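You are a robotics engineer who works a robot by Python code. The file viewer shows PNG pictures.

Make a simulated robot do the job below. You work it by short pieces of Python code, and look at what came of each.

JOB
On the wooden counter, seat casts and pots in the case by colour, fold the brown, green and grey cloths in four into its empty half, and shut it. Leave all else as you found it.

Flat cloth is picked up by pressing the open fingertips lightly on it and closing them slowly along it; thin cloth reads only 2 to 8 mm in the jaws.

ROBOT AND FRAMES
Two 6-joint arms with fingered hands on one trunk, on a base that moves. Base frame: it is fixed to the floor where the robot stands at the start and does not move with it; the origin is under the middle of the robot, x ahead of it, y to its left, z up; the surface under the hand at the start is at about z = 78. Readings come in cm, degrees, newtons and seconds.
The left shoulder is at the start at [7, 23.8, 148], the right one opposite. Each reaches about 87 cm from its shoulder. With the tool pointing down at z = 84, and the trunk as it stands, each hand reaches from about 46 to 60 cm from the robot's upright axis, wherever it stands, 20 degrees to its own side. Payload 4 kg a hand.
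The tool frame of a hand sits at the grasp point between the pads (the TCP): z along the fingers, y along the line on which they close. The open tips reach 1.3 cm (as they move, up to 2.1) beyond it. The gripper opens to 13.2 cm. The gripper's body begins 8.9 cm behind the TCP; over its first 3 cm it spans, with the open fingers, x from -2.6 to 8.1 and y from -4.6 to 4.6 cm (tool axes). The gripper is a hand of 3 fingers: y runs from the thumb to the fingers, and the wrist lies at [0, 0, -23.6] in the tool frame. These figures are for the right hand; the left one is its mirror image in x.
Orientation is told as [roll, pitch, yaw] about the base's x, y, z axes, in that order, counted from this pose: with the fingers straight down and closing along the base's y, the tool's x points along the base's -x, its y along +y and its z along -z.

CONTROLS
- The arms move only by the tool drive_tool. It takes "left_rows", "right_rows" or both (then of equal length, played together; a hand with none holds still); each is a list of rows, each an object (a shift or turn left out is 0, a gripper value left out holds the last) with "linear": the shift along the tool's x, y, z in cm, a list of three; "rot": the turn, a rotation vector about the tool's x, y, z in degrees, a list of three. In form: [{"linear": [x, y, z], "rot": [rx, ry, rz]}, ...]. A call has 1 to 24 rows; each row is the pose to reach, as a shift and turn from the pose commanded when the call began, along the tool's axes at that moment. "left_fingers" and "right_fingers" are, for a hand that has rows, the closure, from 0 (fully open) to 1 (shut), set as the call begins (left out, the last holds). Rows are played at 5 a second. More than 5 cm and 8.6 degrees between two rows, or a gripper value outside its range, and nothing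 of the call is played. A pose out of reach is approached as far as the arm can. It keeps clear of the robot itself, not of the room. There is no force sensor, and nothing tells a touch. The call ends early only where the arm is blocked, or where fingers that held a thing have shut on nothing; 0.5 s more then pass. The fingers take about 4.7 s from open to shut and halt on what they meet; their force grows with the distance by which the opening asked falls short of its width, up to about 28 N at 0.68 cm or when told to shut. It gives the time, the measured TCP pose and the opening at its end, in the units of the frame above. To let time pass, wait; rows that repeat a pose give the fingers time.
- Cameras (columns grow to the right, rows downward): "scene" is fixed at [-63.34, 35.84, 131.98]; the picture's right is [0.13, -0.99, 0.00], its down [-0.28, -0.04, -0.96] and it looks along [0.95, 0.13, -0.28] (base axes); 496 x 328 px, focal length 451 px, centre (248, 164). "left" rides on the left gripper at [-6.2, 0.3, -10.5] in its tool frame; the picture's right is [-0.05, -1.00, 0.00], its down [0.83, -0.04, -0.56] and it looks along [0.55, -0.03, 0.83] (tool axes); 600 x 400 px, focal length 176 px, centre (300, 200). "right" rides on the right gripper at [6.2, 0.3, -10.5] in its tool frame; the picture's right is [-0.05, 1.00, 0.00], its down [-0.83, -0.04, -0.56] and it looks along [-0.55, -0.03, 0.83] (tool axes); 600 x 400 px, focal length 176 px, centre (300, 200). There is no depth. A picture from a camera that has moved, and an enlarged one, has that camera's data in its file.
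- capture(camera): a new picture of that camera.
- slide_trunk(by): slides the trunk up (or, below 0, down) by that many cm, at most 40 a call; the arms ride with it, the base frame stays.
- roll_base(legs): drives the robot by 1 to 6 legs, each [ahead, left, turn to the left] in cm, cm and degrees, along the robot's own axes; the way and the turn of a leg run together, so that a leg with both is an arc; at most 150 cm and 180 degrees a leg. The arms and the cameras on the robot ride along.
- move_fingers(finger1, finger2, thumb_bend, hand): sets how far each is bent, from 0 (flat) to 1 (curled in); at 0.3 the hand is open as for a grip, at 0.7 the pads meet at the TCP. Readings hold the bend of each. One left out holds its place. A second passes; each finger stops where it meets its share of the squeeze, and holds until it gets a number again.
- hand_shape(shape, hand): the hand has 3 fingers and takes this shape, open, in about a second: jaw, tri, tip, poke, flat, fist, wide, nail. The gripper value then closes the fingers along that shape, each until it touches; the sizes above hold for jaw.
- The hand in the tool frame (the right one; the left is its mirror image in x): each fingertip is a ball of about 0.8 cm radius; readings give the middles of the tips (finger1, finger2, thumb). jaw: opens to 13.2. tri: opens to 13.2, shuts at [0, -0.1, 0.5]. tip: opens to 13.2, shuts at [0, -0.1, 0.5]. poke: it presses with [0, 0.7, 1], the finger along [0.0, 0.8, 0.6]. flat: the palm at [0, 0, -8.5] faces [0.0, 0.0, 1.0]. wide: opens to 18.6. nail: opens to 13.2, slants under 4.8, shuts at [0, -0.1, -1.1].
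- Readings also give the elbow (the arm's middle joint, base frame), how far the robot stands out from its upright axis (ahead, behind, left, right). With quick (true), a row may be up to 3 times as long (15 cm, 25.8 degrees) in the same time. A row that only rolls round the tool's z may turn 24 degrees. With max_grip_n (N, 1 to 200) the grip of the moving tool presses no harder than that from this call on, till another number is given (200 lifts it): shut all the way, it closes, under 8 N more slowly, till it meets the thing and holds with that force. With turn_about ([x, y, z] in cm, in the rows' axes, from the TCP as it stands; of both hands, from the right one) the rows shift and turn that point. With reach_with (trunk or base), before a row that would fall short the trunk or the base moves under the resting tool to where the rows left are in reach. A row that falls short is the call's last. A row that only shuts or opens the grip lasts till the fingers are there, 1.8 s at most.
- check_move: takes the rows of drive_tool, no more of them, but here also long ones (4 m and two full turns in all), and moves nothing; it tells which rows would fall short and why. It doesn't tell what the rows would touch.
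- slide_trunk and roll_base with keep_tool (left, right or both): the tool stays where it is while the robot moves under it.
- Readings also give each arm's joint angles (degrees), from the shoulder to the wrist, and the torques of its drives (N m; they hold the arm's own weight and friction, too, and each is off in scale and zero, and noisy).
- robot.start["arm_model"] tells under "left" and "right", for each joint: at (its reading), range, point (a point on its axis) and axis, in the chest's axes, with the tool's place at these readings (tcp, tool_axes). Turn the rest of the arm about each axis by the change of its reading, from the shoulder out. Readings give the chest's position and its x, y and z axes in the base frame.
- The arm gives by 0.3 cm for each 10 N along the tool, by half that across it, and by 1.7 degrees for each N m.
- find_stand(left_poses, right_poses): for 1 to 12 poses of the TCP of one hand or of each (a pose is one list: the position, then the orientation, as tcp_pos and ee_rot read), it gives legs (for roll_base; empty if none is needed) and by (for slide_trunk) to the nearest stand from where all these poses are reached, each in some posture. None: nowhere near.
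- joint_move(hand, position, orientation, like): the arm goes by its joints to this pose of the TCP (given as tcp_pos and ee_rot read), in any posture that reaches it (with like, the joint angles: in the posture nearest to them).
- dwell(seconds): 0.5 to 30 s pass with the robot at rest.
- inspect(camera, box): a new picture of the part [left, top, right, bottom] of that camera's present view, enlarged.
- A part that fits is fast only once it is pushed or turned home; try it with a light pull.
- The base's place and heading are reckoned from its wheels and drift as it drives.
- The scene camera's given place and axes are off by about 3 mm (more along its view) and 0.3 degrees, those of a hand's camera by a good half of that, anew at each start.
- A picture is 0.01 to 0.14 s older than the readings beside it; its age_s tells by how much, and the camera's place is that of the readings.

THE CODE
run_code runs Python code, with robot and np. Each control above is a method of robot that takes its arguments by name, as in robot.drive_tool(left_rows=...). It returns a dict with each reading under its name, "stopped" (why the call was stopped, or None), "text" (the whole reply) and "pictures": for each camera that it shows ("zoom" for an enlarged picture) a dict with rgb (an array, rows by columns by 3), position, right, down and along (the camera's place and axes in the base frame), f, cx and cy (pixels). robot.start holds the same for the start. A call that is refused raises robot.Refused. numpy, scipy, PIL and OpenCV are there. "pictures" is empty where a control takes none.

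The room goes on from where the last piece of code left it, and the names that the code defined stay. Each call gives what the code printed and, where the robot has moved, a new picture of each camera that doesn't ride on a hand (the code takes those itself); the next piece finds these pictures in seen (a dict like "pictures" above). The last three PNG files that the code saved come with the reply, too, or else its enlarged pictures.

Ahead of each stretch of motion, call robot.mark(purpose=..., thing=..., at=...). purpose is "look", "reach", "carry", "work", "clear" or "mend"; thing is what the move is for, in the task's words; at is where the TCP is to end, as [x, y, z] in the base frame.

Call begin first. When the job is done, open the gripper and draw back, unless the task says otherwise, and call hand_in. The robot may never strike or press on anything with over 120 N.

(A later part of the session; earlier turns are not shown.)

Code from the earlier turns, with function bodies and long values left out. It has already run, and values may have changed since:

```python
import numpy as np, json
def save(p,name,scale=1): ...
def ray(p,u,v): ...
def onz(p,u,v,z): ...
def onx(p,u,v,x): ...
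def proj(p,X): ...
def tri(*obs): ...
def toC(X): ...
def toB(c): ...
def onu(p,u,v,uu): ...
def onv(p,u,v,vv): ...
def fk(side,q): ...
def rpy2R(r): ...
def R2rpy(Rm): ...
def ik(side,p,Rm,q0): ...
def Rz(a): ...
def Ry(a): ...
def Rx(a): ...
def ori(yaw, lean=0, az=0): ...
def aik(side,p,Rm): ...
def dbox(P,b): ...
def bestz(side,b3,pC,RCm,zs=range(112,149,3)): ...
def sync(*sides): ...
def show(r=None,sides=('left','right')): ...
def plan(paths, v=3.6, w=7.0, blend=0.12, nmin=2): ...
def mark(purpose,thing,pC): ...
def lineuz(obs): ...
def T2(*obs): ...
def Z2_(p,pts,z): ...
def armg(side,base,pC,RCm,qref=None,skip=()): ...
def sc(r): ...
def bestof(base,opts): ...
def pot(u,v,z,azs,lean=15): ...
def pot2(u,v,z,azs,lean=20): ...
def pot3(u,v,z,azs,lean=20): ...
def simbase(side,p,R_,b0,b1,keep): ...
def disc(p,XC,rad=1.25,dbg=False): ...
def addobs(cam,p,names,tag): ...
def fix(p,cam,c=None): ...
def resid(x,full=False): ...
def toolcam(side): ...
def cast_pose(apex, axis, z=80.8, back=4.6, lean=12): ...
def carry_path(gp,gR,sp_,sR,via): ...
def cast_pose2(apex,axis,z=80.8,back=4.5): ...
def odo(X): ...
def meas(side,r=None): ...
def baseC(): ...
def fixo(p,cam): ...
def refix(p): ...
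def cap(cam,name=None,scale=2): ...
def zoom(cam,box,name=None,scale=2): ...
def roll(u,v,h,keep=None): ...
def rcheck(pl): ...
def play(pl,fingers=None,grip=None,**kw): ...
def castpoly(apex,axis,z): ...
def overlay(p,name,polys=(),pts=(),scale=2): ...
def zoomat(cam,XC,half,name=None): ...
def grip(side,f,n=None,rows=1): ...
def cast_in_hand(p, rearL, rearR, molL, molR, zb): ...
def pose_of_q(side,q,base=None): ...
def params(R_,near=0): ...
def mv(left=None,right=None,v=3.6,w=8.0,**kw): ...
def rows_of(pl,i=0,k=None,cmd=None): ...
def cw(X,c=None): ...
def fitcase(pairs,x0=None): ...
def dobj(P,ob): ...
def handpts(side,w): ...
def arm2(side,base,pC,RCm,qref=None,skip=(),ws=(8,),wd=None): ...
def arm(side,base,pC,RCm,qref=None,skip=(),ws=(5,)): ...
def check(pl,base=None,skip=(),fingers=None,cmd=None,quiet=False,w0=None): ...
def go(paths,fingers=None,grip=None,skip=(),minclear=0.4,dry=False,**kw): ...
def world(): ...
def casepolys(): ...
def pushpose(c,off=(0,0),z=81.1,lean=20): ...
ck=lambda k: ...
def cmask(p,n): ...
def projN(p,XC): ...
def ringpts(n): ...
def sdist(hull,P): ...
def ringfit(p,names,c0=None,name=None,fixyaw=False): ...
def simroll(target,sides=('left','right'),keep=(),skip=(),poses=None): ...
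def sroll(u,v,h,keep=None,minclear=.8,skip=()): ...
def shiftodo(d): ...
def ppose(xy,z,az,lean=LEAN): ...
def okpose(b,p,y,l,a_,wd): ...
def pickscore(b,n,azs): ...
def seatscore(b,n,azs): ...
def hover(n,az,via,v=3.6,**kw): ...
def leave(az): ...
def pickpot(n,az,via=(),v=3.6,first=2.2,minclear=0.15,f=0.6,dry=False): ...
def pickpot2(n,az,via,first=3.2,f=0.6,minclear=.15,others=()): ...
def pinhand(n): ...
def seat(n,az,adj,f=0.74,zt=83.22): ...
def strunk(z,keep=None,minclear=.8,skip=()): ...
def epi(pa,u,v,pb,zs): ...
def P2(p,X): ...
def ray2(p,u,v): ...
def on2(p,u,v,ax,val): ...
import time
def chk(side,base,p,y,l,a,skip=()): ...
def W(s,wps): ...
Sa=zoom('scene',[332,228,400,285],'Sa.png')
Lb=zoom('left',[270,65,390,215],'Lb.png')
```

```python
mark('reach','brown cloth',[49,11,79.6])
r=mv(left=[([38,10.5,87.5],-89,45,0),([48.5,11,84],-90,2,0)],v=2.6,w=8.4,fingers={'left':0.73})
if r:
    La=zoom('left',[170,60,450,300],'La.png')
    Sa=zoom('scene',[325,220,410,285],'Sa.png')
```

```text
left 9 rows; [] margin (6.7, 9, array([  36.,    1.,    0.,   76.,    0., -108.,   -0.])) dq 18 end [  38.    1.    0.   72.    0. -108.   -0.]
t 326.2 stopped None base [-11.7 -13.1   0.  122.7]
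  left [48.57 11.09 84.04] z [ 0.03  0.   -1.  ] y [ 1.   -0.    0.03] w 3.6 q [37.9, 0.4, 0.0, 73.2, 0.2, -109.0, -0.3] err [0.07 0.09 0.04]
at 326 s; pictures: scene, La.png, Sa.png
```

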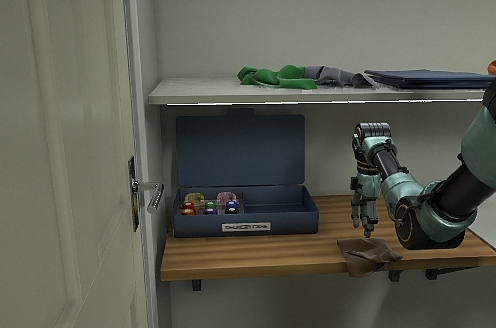

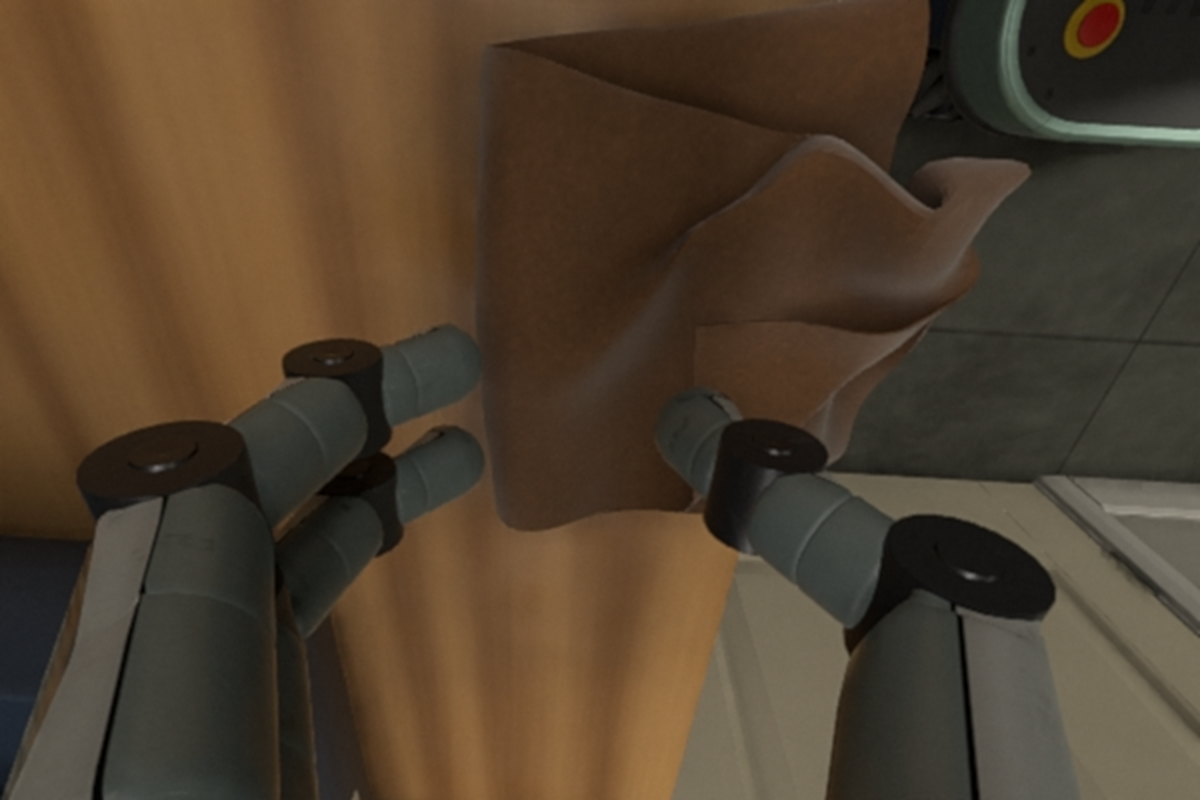

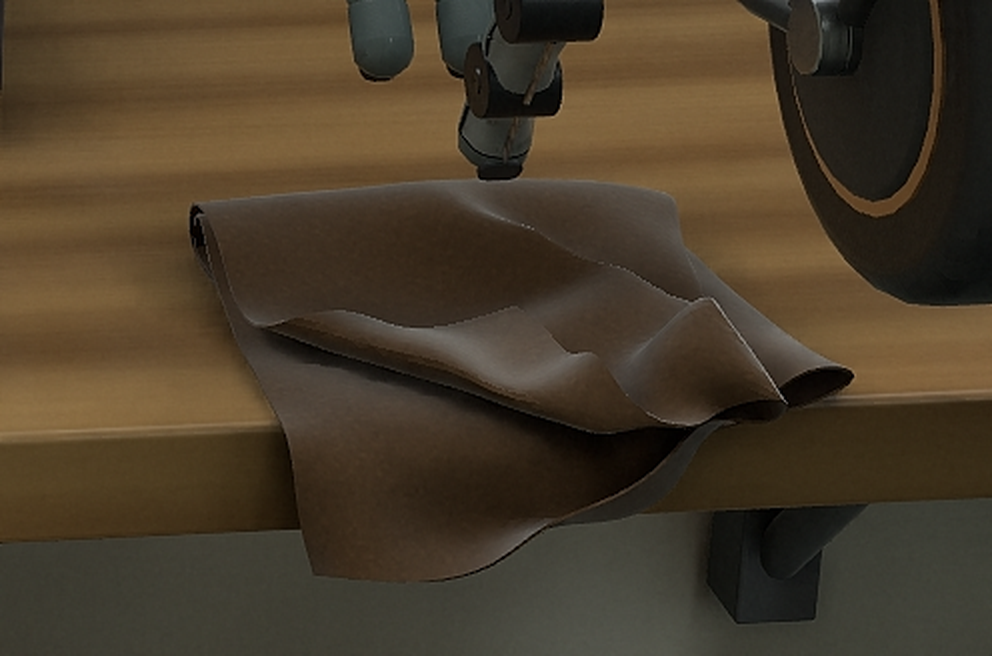

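```python
E=[on2(La,*uv,2,79.2) for uv in [(487,50),(477,250),(484,400),(500,515)]]; print(np.round(E,2), T2((La,490,46),(Sa,670,195)), np.round(on2(La,696,326,2,79.1),1))
uc=np.interp(11,[e[1] for e in E],[e[0] for e in E]); print(uc)
r=mv(left=[([uc+0.95-2.3,11,79.65],-90,4,180)],v=1.0,skip=['counter'],fingers={'left':0.77})
if r:
    La=zoom('left',[170,60,450,300],'La.png')
```

```text
[[50.78  4.8  79.2 ]
 [51.12  8.88 79.2 ]
 [51.06 13.05 79.2 ]
 [50.64 17.24 79.2 ]] (array([50.65,  4.57, 79.13]), [0.17, 0.17]) [45.4 10.5 79.1]
51.08796038439448
left 6 rows; [] margin (6.8, 1, array([  38.,    1.,    0.,   72.,    0., -108.,   -0.])) dq 4 end [  45.    0.    0.   53.    0. -101.   -0.]
t 327.6 stopped None base [-11.7 -13.1   0.  122.7]
  left [49.84 11.03 79.56] z [-0.07  0.   -1.  ] y [ 1.   -0.   -0.07] w 3.17 q [44.1, 0.2, 0.0, 54.0, 0.0, -101.7, -0.3] err [ 0.1   0.03 -0.09]
at 328 s; pictures: scene, La.png
```

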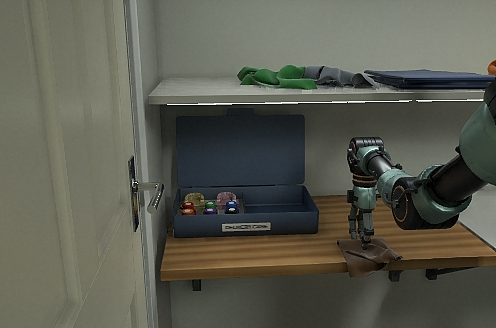

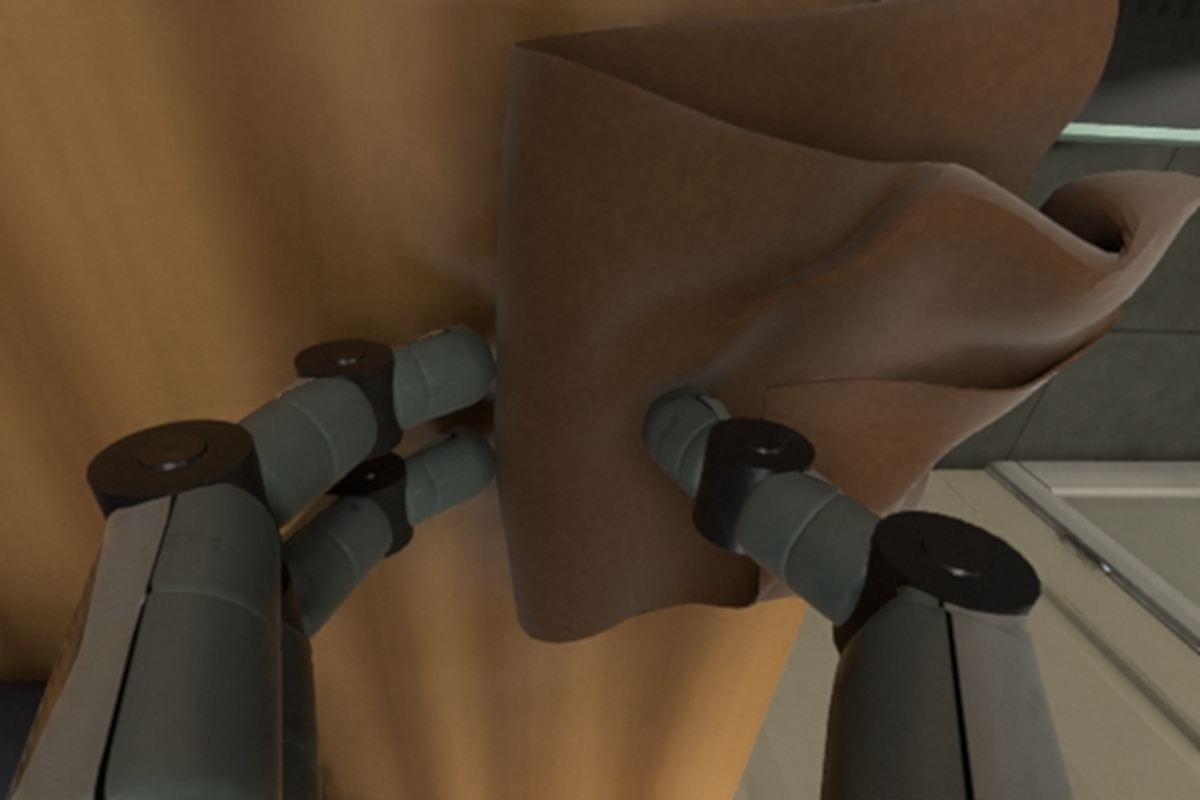

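```python
grip('left',1,12)
La0=zoom('left',[170,60,450,300],'La0.png')
mark('carry','brown cloth',[52,14,95])
r=mv(left=[([49.8,11,84],-90,10,0)],v=1.2,skip=['counter'])
if r:
    La=zoom('left',[170,60,450,300],'La.png'); Sa=zoom('scene',[325,200,410,285],'Sa.png')
```

```text
t 330.1 left w 0.0 tips [[-1.15, 0.55, 0.58], [1.21, 0.59, 0.63], [0.02, -0.65, 0.48]] pos [49.81 11.04 79.61]
left 5 rows; [] margin (12.0, 3, array([  38.,    1.,    0.,   68.,    0., -103.,   -0.])) dq 8 end [  34.    1.    0.   79.    1. -103.   -0.]
t 331.5 stopped None base [-11.7 -13.1   0.  122.7]
  left [49.84 11.06 83.95] z [ 0.17  0.   -0.99] y [ 0.99 -0.    0.17] w 0.0 q [33.9, 0.4, 0.0, 79.1, 0.3, -103.0, -0.2] err [ 0.04  0.06 -0.05]
at 332 s; pictures: scene, La0.png, La.png, Sa.png
```

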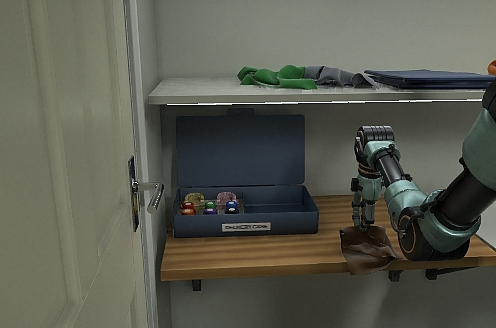

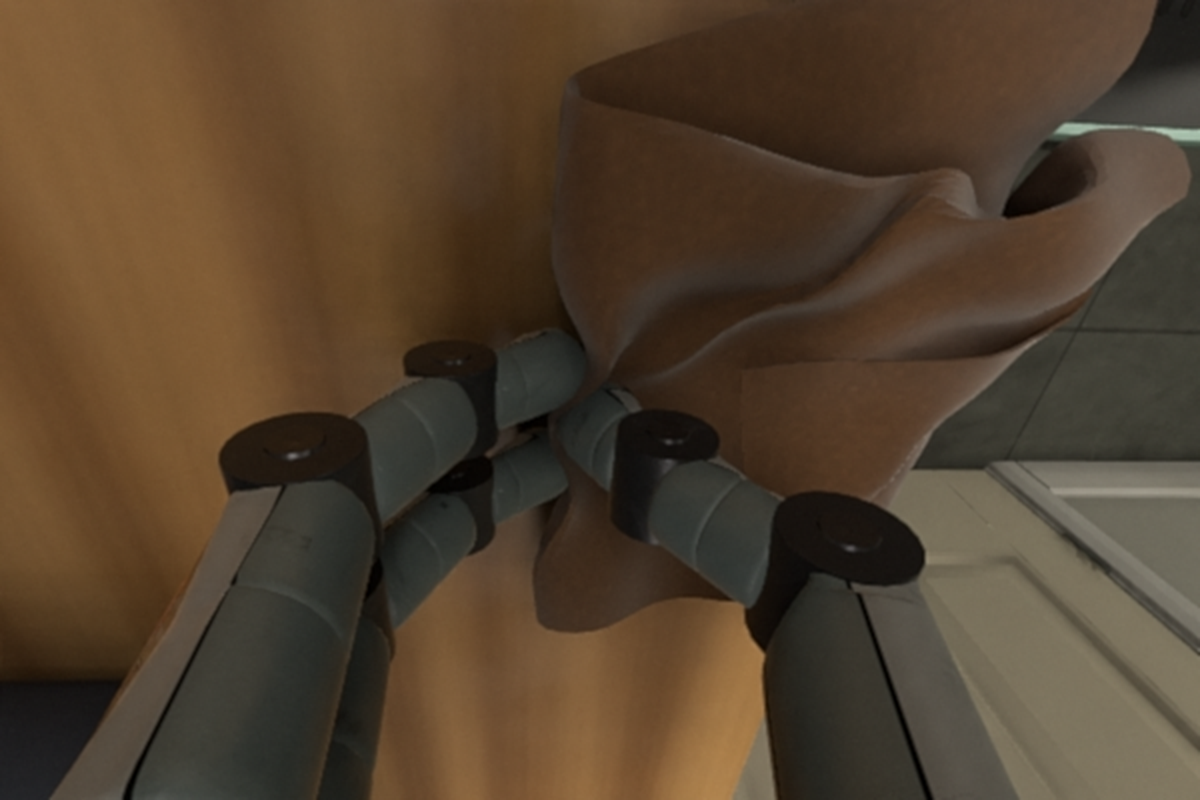

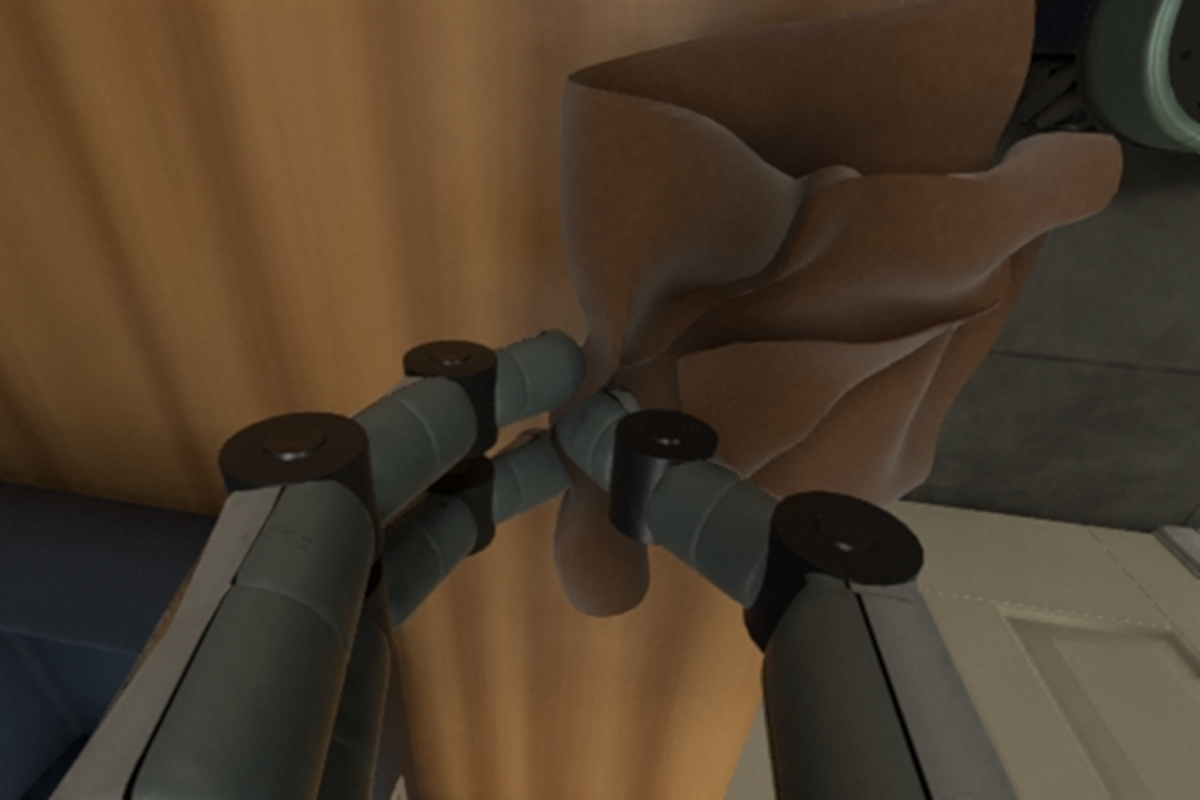

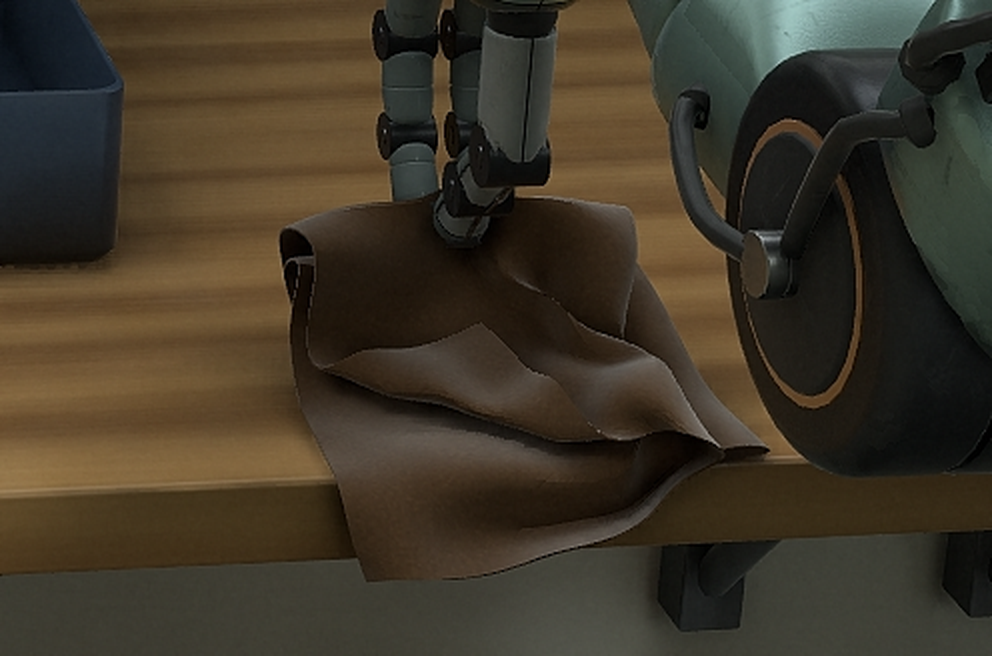

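```python
r=mv(left=[([49,11,89],-90,32,0),([48.5,11,94],-90,50,0)],v=1.5)
time.sleep(1.5)
if r:
    La=zoom('left',[230,60,560,300],'La.png'); Sa=zoom('scene',[325,170,410,265],'Sa.png')
```

```text
left 8 rows; [] margin (12.8, 1, array([  33.,    1.,    0.,   81.,    1., -102.,   -0.])) dq 8 end [ 11.   1.   0. 118.   1. -79.   1.]
t 333.7 stopped None base [-11.8 -13.1   0.  122.7]
  left [48.51 11.03 93.97] z [ 0.77  0.   -0.64] y [0.64 0.   0.77] w 0.0 q [10.3, 0.8, 0.0, 118.5, 0.6, -78.5, 0.6] err [ 0.01  0.03 -0.03]
at 335 s; pictures: scene, La.png, Sa.png
```

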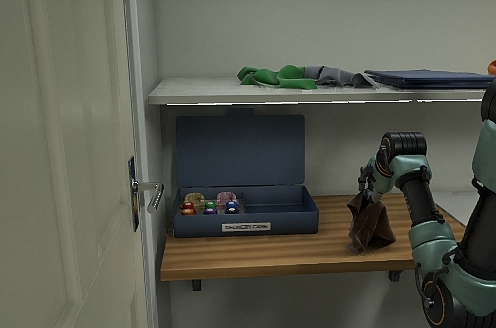

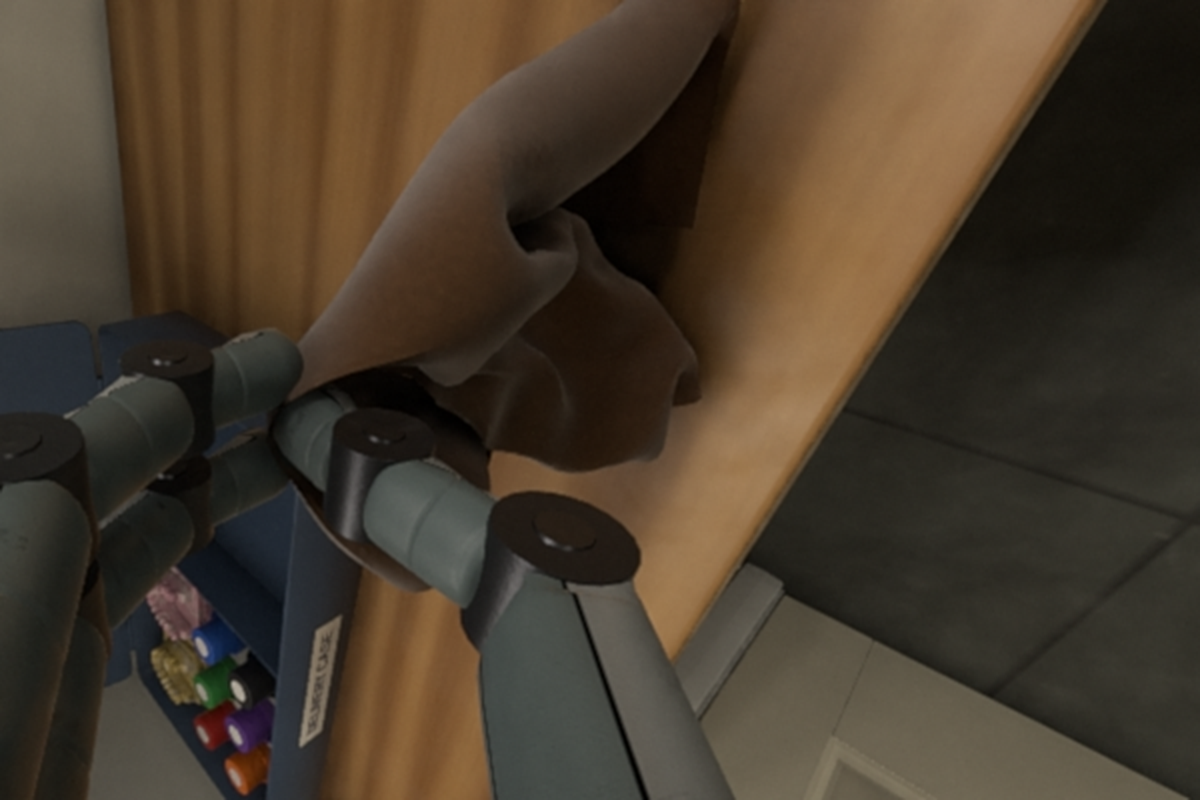

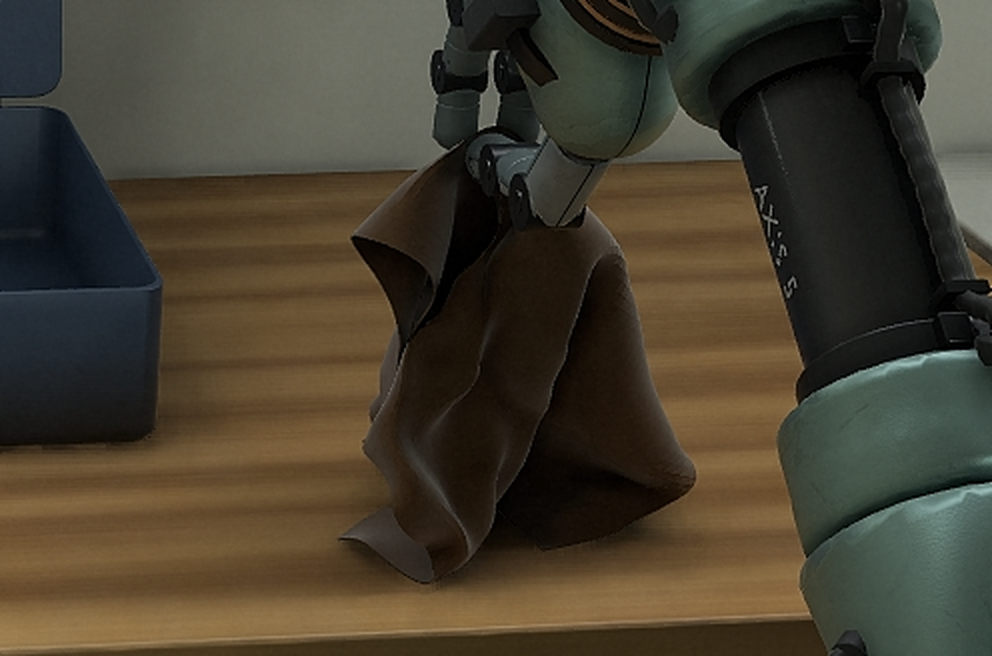

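```python
Sa=zoom('scene',[338,190,405,262],'Sa.png'); La=cap('left','La.png'); Lb=zoom('left',[350,30,480,200],'Lb.png')
```

```text
at 335 s; pictures: Sa.png, La.png, Lb.png
```

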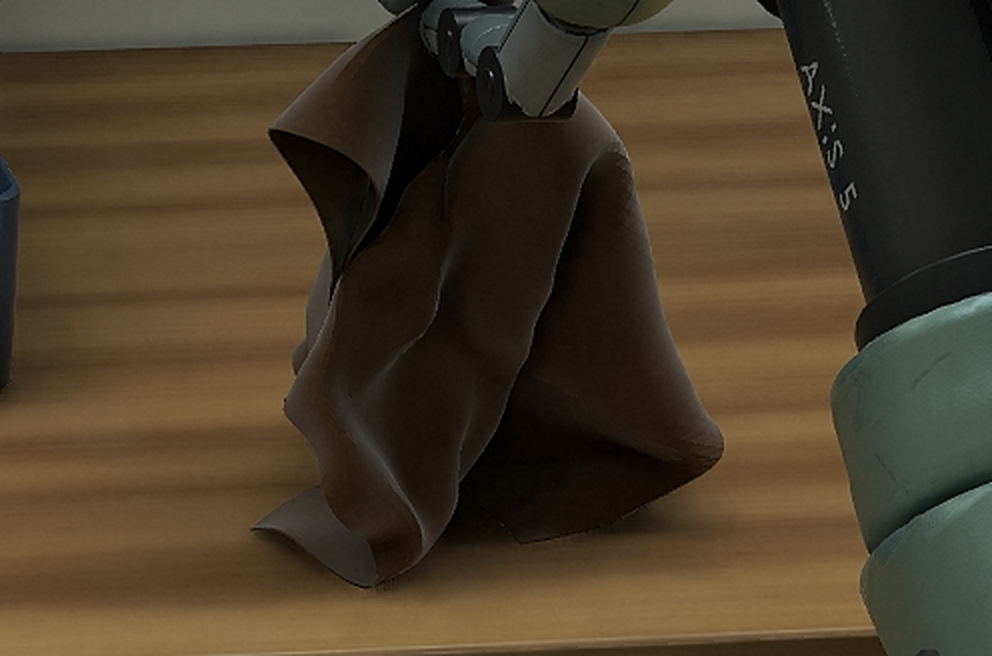

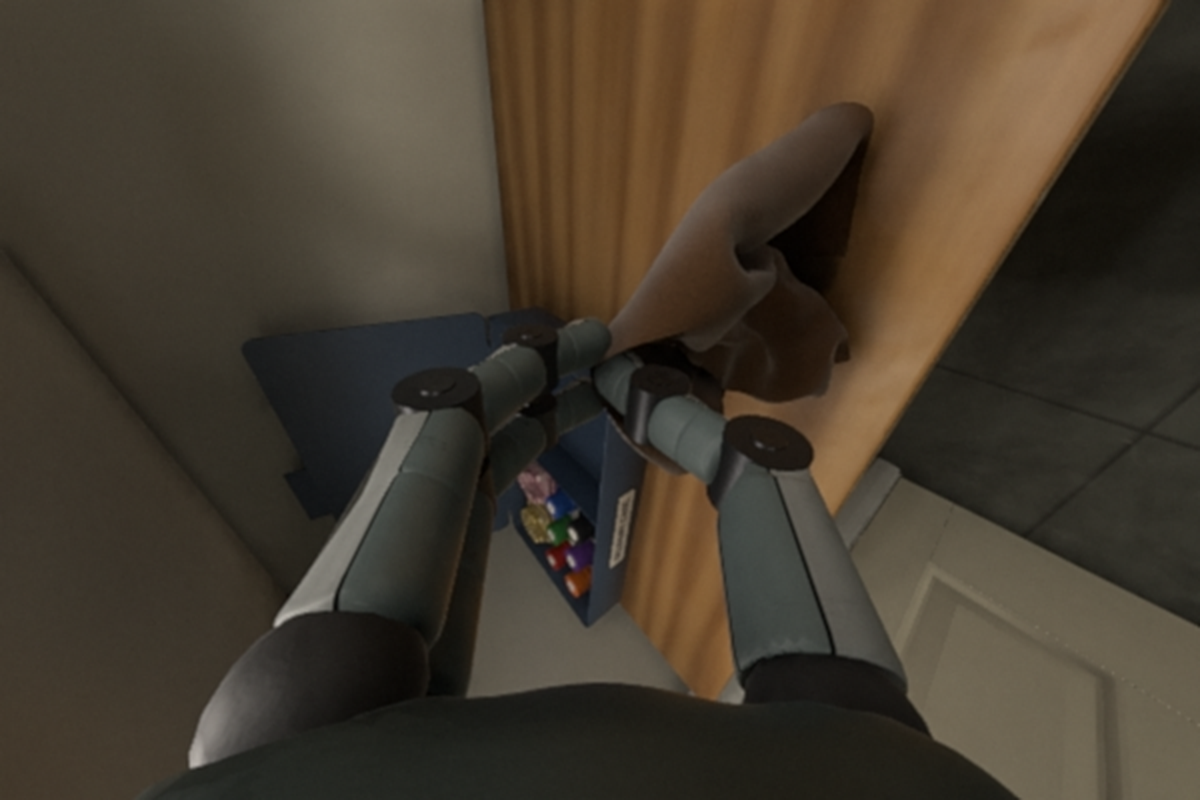

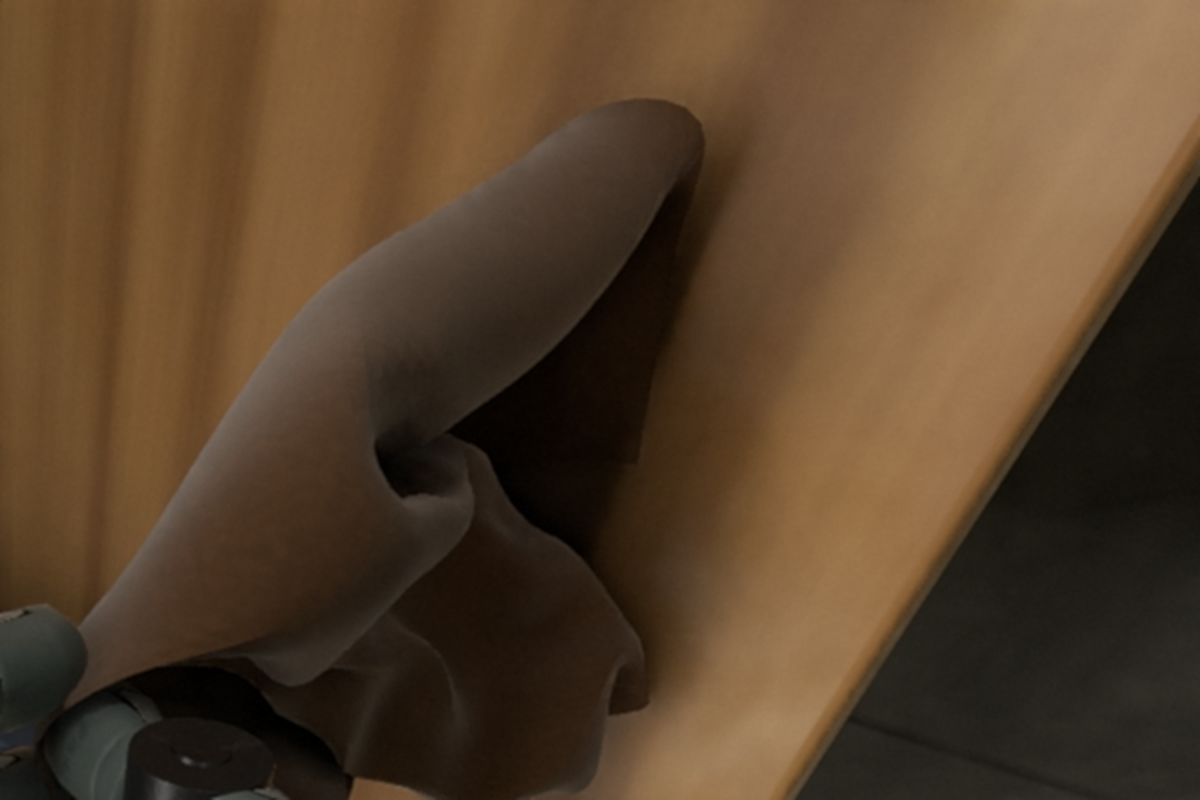

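```python
mark('mend','brown cloth',[58,1,81.5])
r=mv(left=[([53,6,89],-105,38,-25),([59,0,82],-125,30,-50)],v=2.0)
if r:
    La=cap('left','La.png'); Sa=zoom('scene',[325,190,430,275],'Sa.png')
```

```text
left 11 rows; [('counter', 2.36, 'th0', 11)] margin (20.3, 1, array([ 11.,   1.,   0., 117.,   2., -79.,  -0.])) dq 10 end [ 45.  -2.   0.  51.  22. -76. -36.]
t 337.4 stopped None base [-11.7 -13.1   0.  122.7]
  left [59.08  0.04 81.9 ] z [ 0.32 -0.38 -0.87] y [ 0.74 -0.47  0.48] w 0.0 q [44.4, -1.8, 0.0, 52.1, 21.5, -76.7, -35.2] err [ 0.08  0.04 -0.1 ]
at 337 s; pictures: scene, La.png, Sa.png
```

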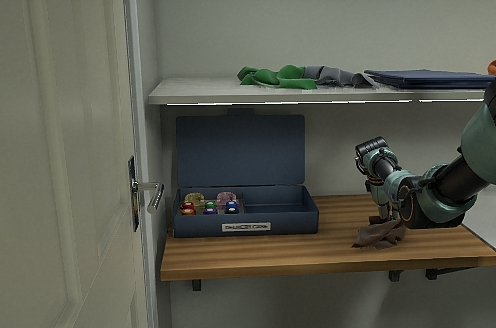

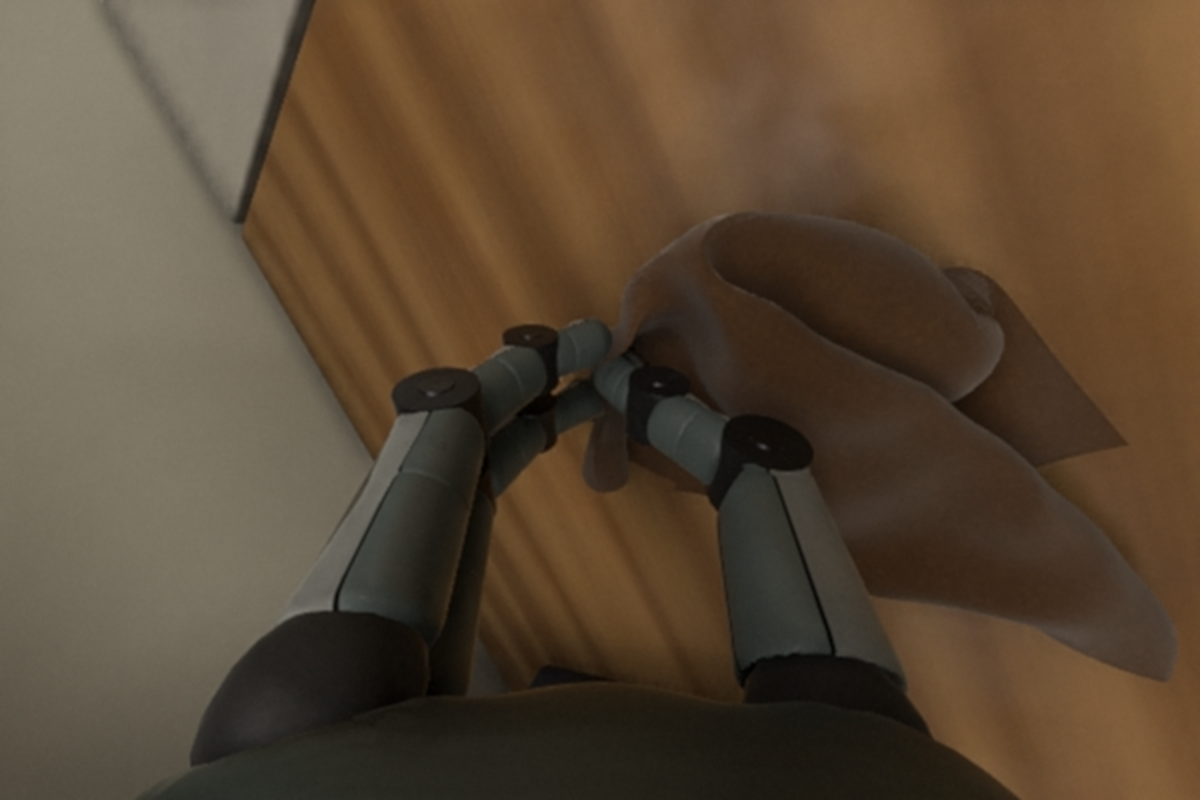

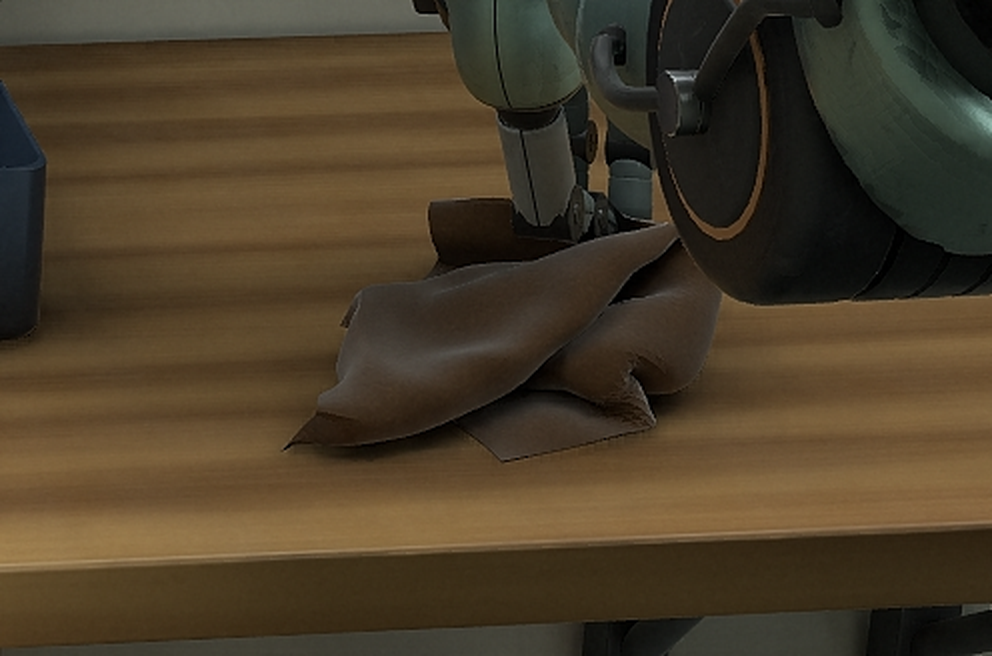

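```python
Bc=on2(La,1128,444,2,78.15); e1=on2(La,990,275,2,78.3)-Bc; e2=on2(La,1040,465,2,78.15)-Bc
print(Bc,e1,e2,np.degrees(np.arctan2(e1[1],e1[0])),np.degrees(np.arctan2(e2[1],e2[0])))
mark('reach','brown cloth',[Bc[0]+2,Bc[1],79.3])
grip('left',0.8)
r=mv(left=[([57.5,1,86.5],-115,24,-50),([Bc[0]+2,Bc[1]-0.5,84],-65,5,-60)],v=2.4,w=8.4)
if r:
    La=zoom('left',[170,60,450,300],'La.png'); Sa=zoom('scene',[325,200,430,275],'Sa.png')
```

```text
[47.39  7.28 78.15] [ 1.52 -5.5   0.15] [1.61 0.31 0.  ] -74.52709552674071 10.81154179967971
t 338.4 left w 2.55 tips [[-1.24, 2.05, 0.57], [1.2, 2.07, 0.52], [0.02, -2.26, 0.33]] pos [59.1   0.04 81.93]
left 10 rows; [('counter', 2.39, 'th0', 1), ('led', 2.79, 'wrist', 5)] margin (8.2, 10, array([  39.,   -3.,    0.,   70.,    2., -107.,   27.])) dq 8 end [  39.   -3.    0.   70.    2. -107.   27.]
t 340.8 stopped None base [-11.7 -13.1   0.  122.7]
  left [49.4   6.82 83.93] z [ 0.04 -0.07 -1.  ] y [0.9  0.43 0.01] w 2.55 q [39.0, -2.7, 0.0, 70.8, 2.2, -107.1, 27.5] err [ 0.01  0.05 -0.07]
at 341 s; pictures: scene, La.png, Sa.png
```

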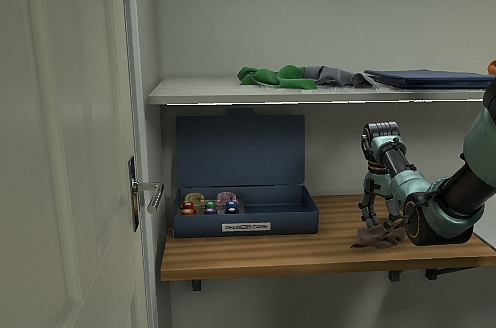

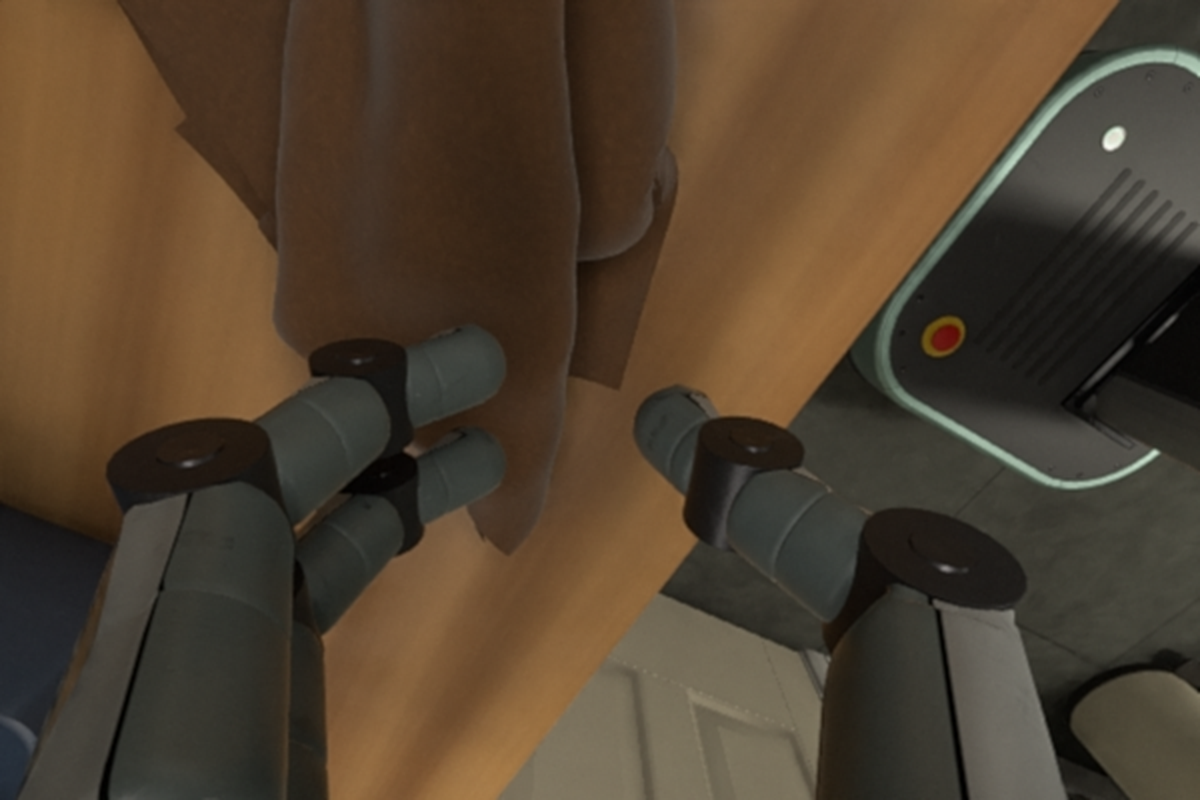

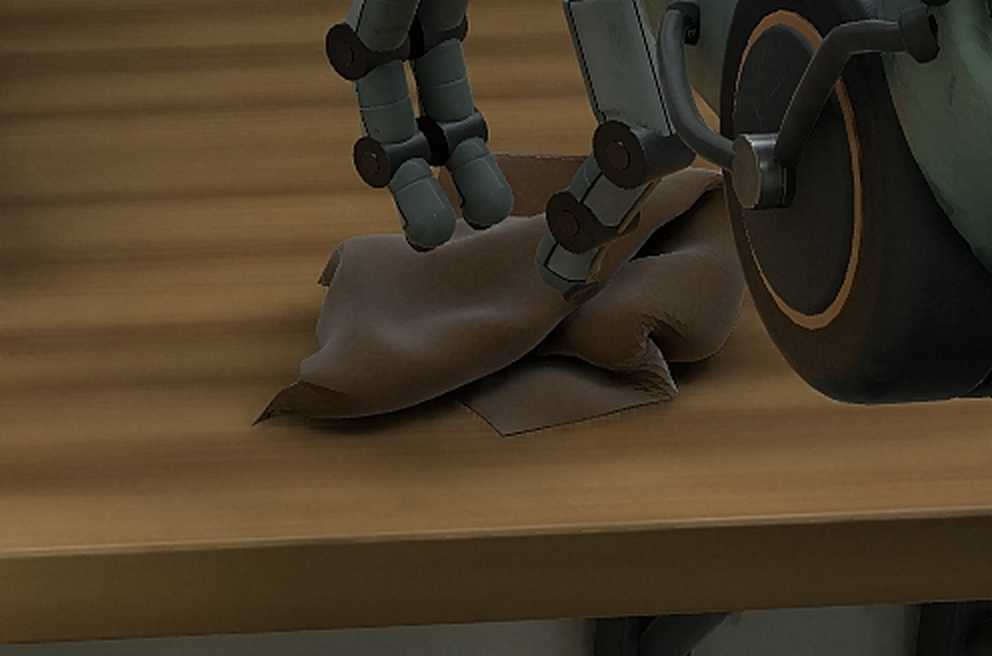

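```python
Lb=zoom('left',[255,140,345,240],'Lb.png'); Sb=zoom('scene',[345,228,390,258],'Sb.png')
print(np.round([on2(La,*uv,2,78.15) for uv in [(621,389),(570,376),(678,180)]],1))
print(T2((La,510,555),(Sa,300,415)),T2((La,480,537),(Sa,252,427)))
```

```text
[[47.4  7.3 78.2]
 [49.   7.7 78.2]
 [49.1  1.8 78.2]]
(array([47.75, 13.56, 78.84]), [0.34, 0.34]) (array([48.83, 14.38, 77.79]), [0.1, 0.1])
at 341 s; pictures: Lb.png, Sb.png
```

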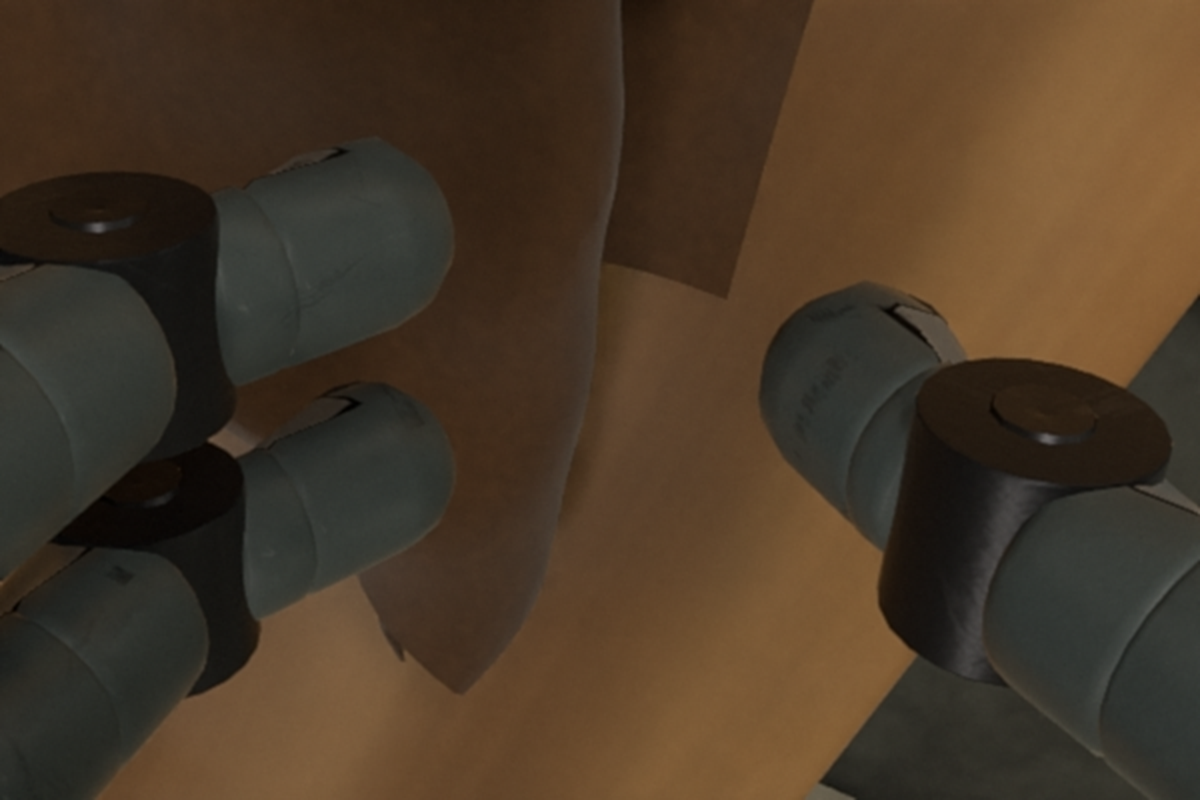

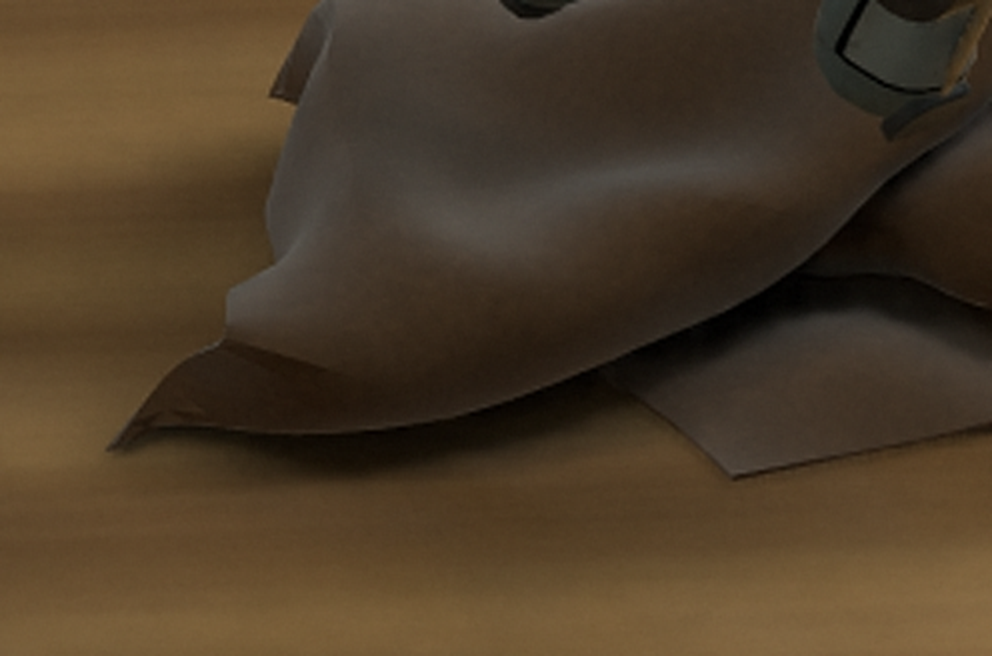

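```python
Lc=zoom('left',[130,0,400,200],'Lc.png')
print(np.round([on2(La,*uv,2,78.15) for uv in [(176,130),(186,120),(120,0),(277,250)]],1))
print(T2((La,575,350),(Sa,470,385)))
```

```text
[[60.4  6.7 78.2]
 [60.3  6.3 78.2]
 [62.   4.7 78.2]
 [57.5  8.3 78.2]]
(array([49.41,  7.17, 78.36]), [0.35, 0.35])
at 341 s; pictures: Lc.png
```

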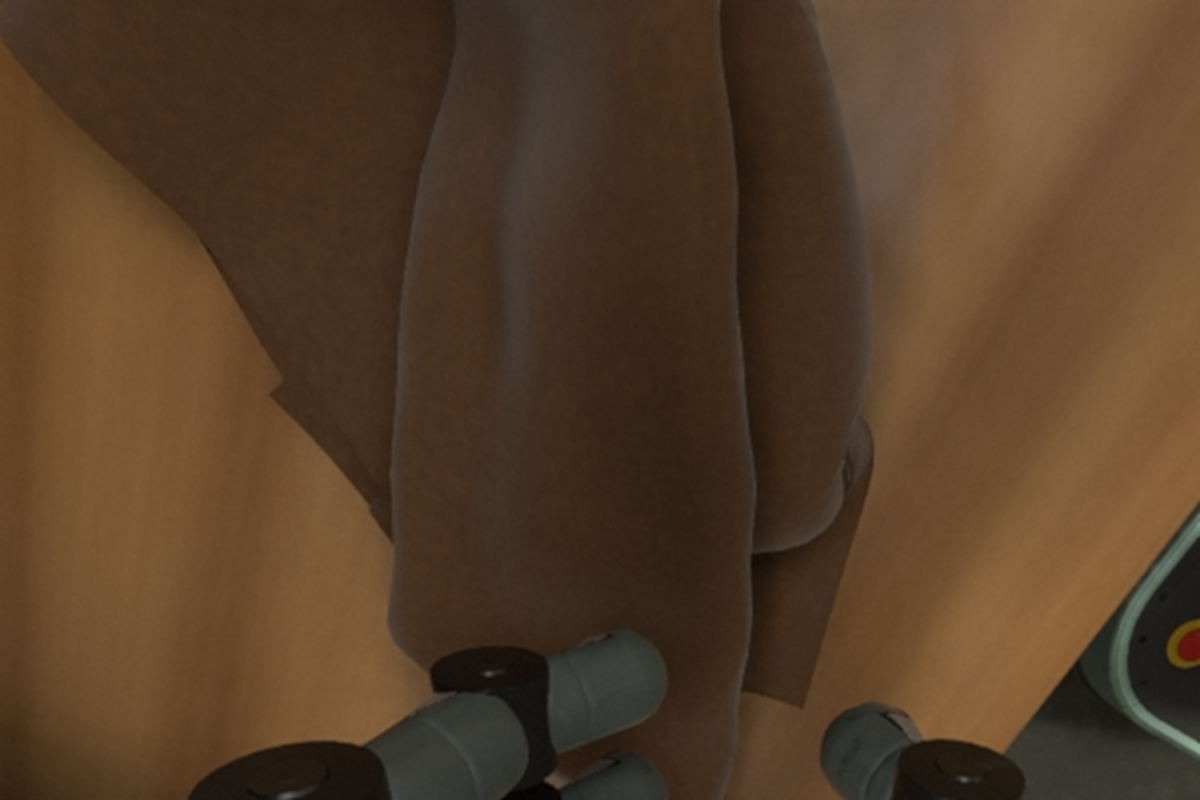

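```python
Bc=np.array([47.4,7.3]); a_=np.array([0.29,-0.956]); b_=np.array([0.956,0.29])
p1=Bc+1.7*a_+(0.8-2.07)*b_; p2=p1-3.2*b_
r=mv(left=[([*(p1-0.5*b_),81.0],-73,3,-60),([*p1,79.36],-73,1,-60)],v=1.2,skip=['counter'])
if r:
    La0=zoom('left',[220,110,400,260],'La0.png')
    mark('work','brown cloth',[*p2,79.4])
    r=mv(left=[([*p2,79.36],-73,1,-60)],v=0.9,skip=['counter'])
    La=zoom('left',[220,110,400,260],'La.png')
```

```text
left 7 rows; [] margin (8.1, 2, array([  37.,   -3.,    0.,   72.,    1., -107.,   25.])) dq 4 end [  34.   -6.    0.   71.   -5. -104.   19.]
t 342.5 stopped None base [-11.7 -13.1   0.  122.7]
  left [46.73  5.33 79.41] z [ 0.01 -0.02 -1.  ] y [0.96 0.29 0.01] w 2.55 q [33.4, -6.4, 0.0, 71.7, -4.6, -104.3, 19.3] err [0.05 0.03 0.05]
left 5 rows; [] margin (6.8, 5, array([  28.,   -8.,    0.,   80.,   -7., -107.,   19.])) dq 4 end [  28.   -8.    0.   80.   -7. -107.   19.]
t 343.9 stopped None base [-11.8 -13.1   0.  122.7]
  left [43.74  4.44 79.41] z [ 0.02 -0.02 -1.  ] y [0.96 0.29 0.01] w 2.65 q [27.5, -8.5, 0.0, 80.7, -7.0, -107.3, 18.8] err [0.12 0.07 0.05]
at 344 s; pictures: scene, La0.png, La.png
```

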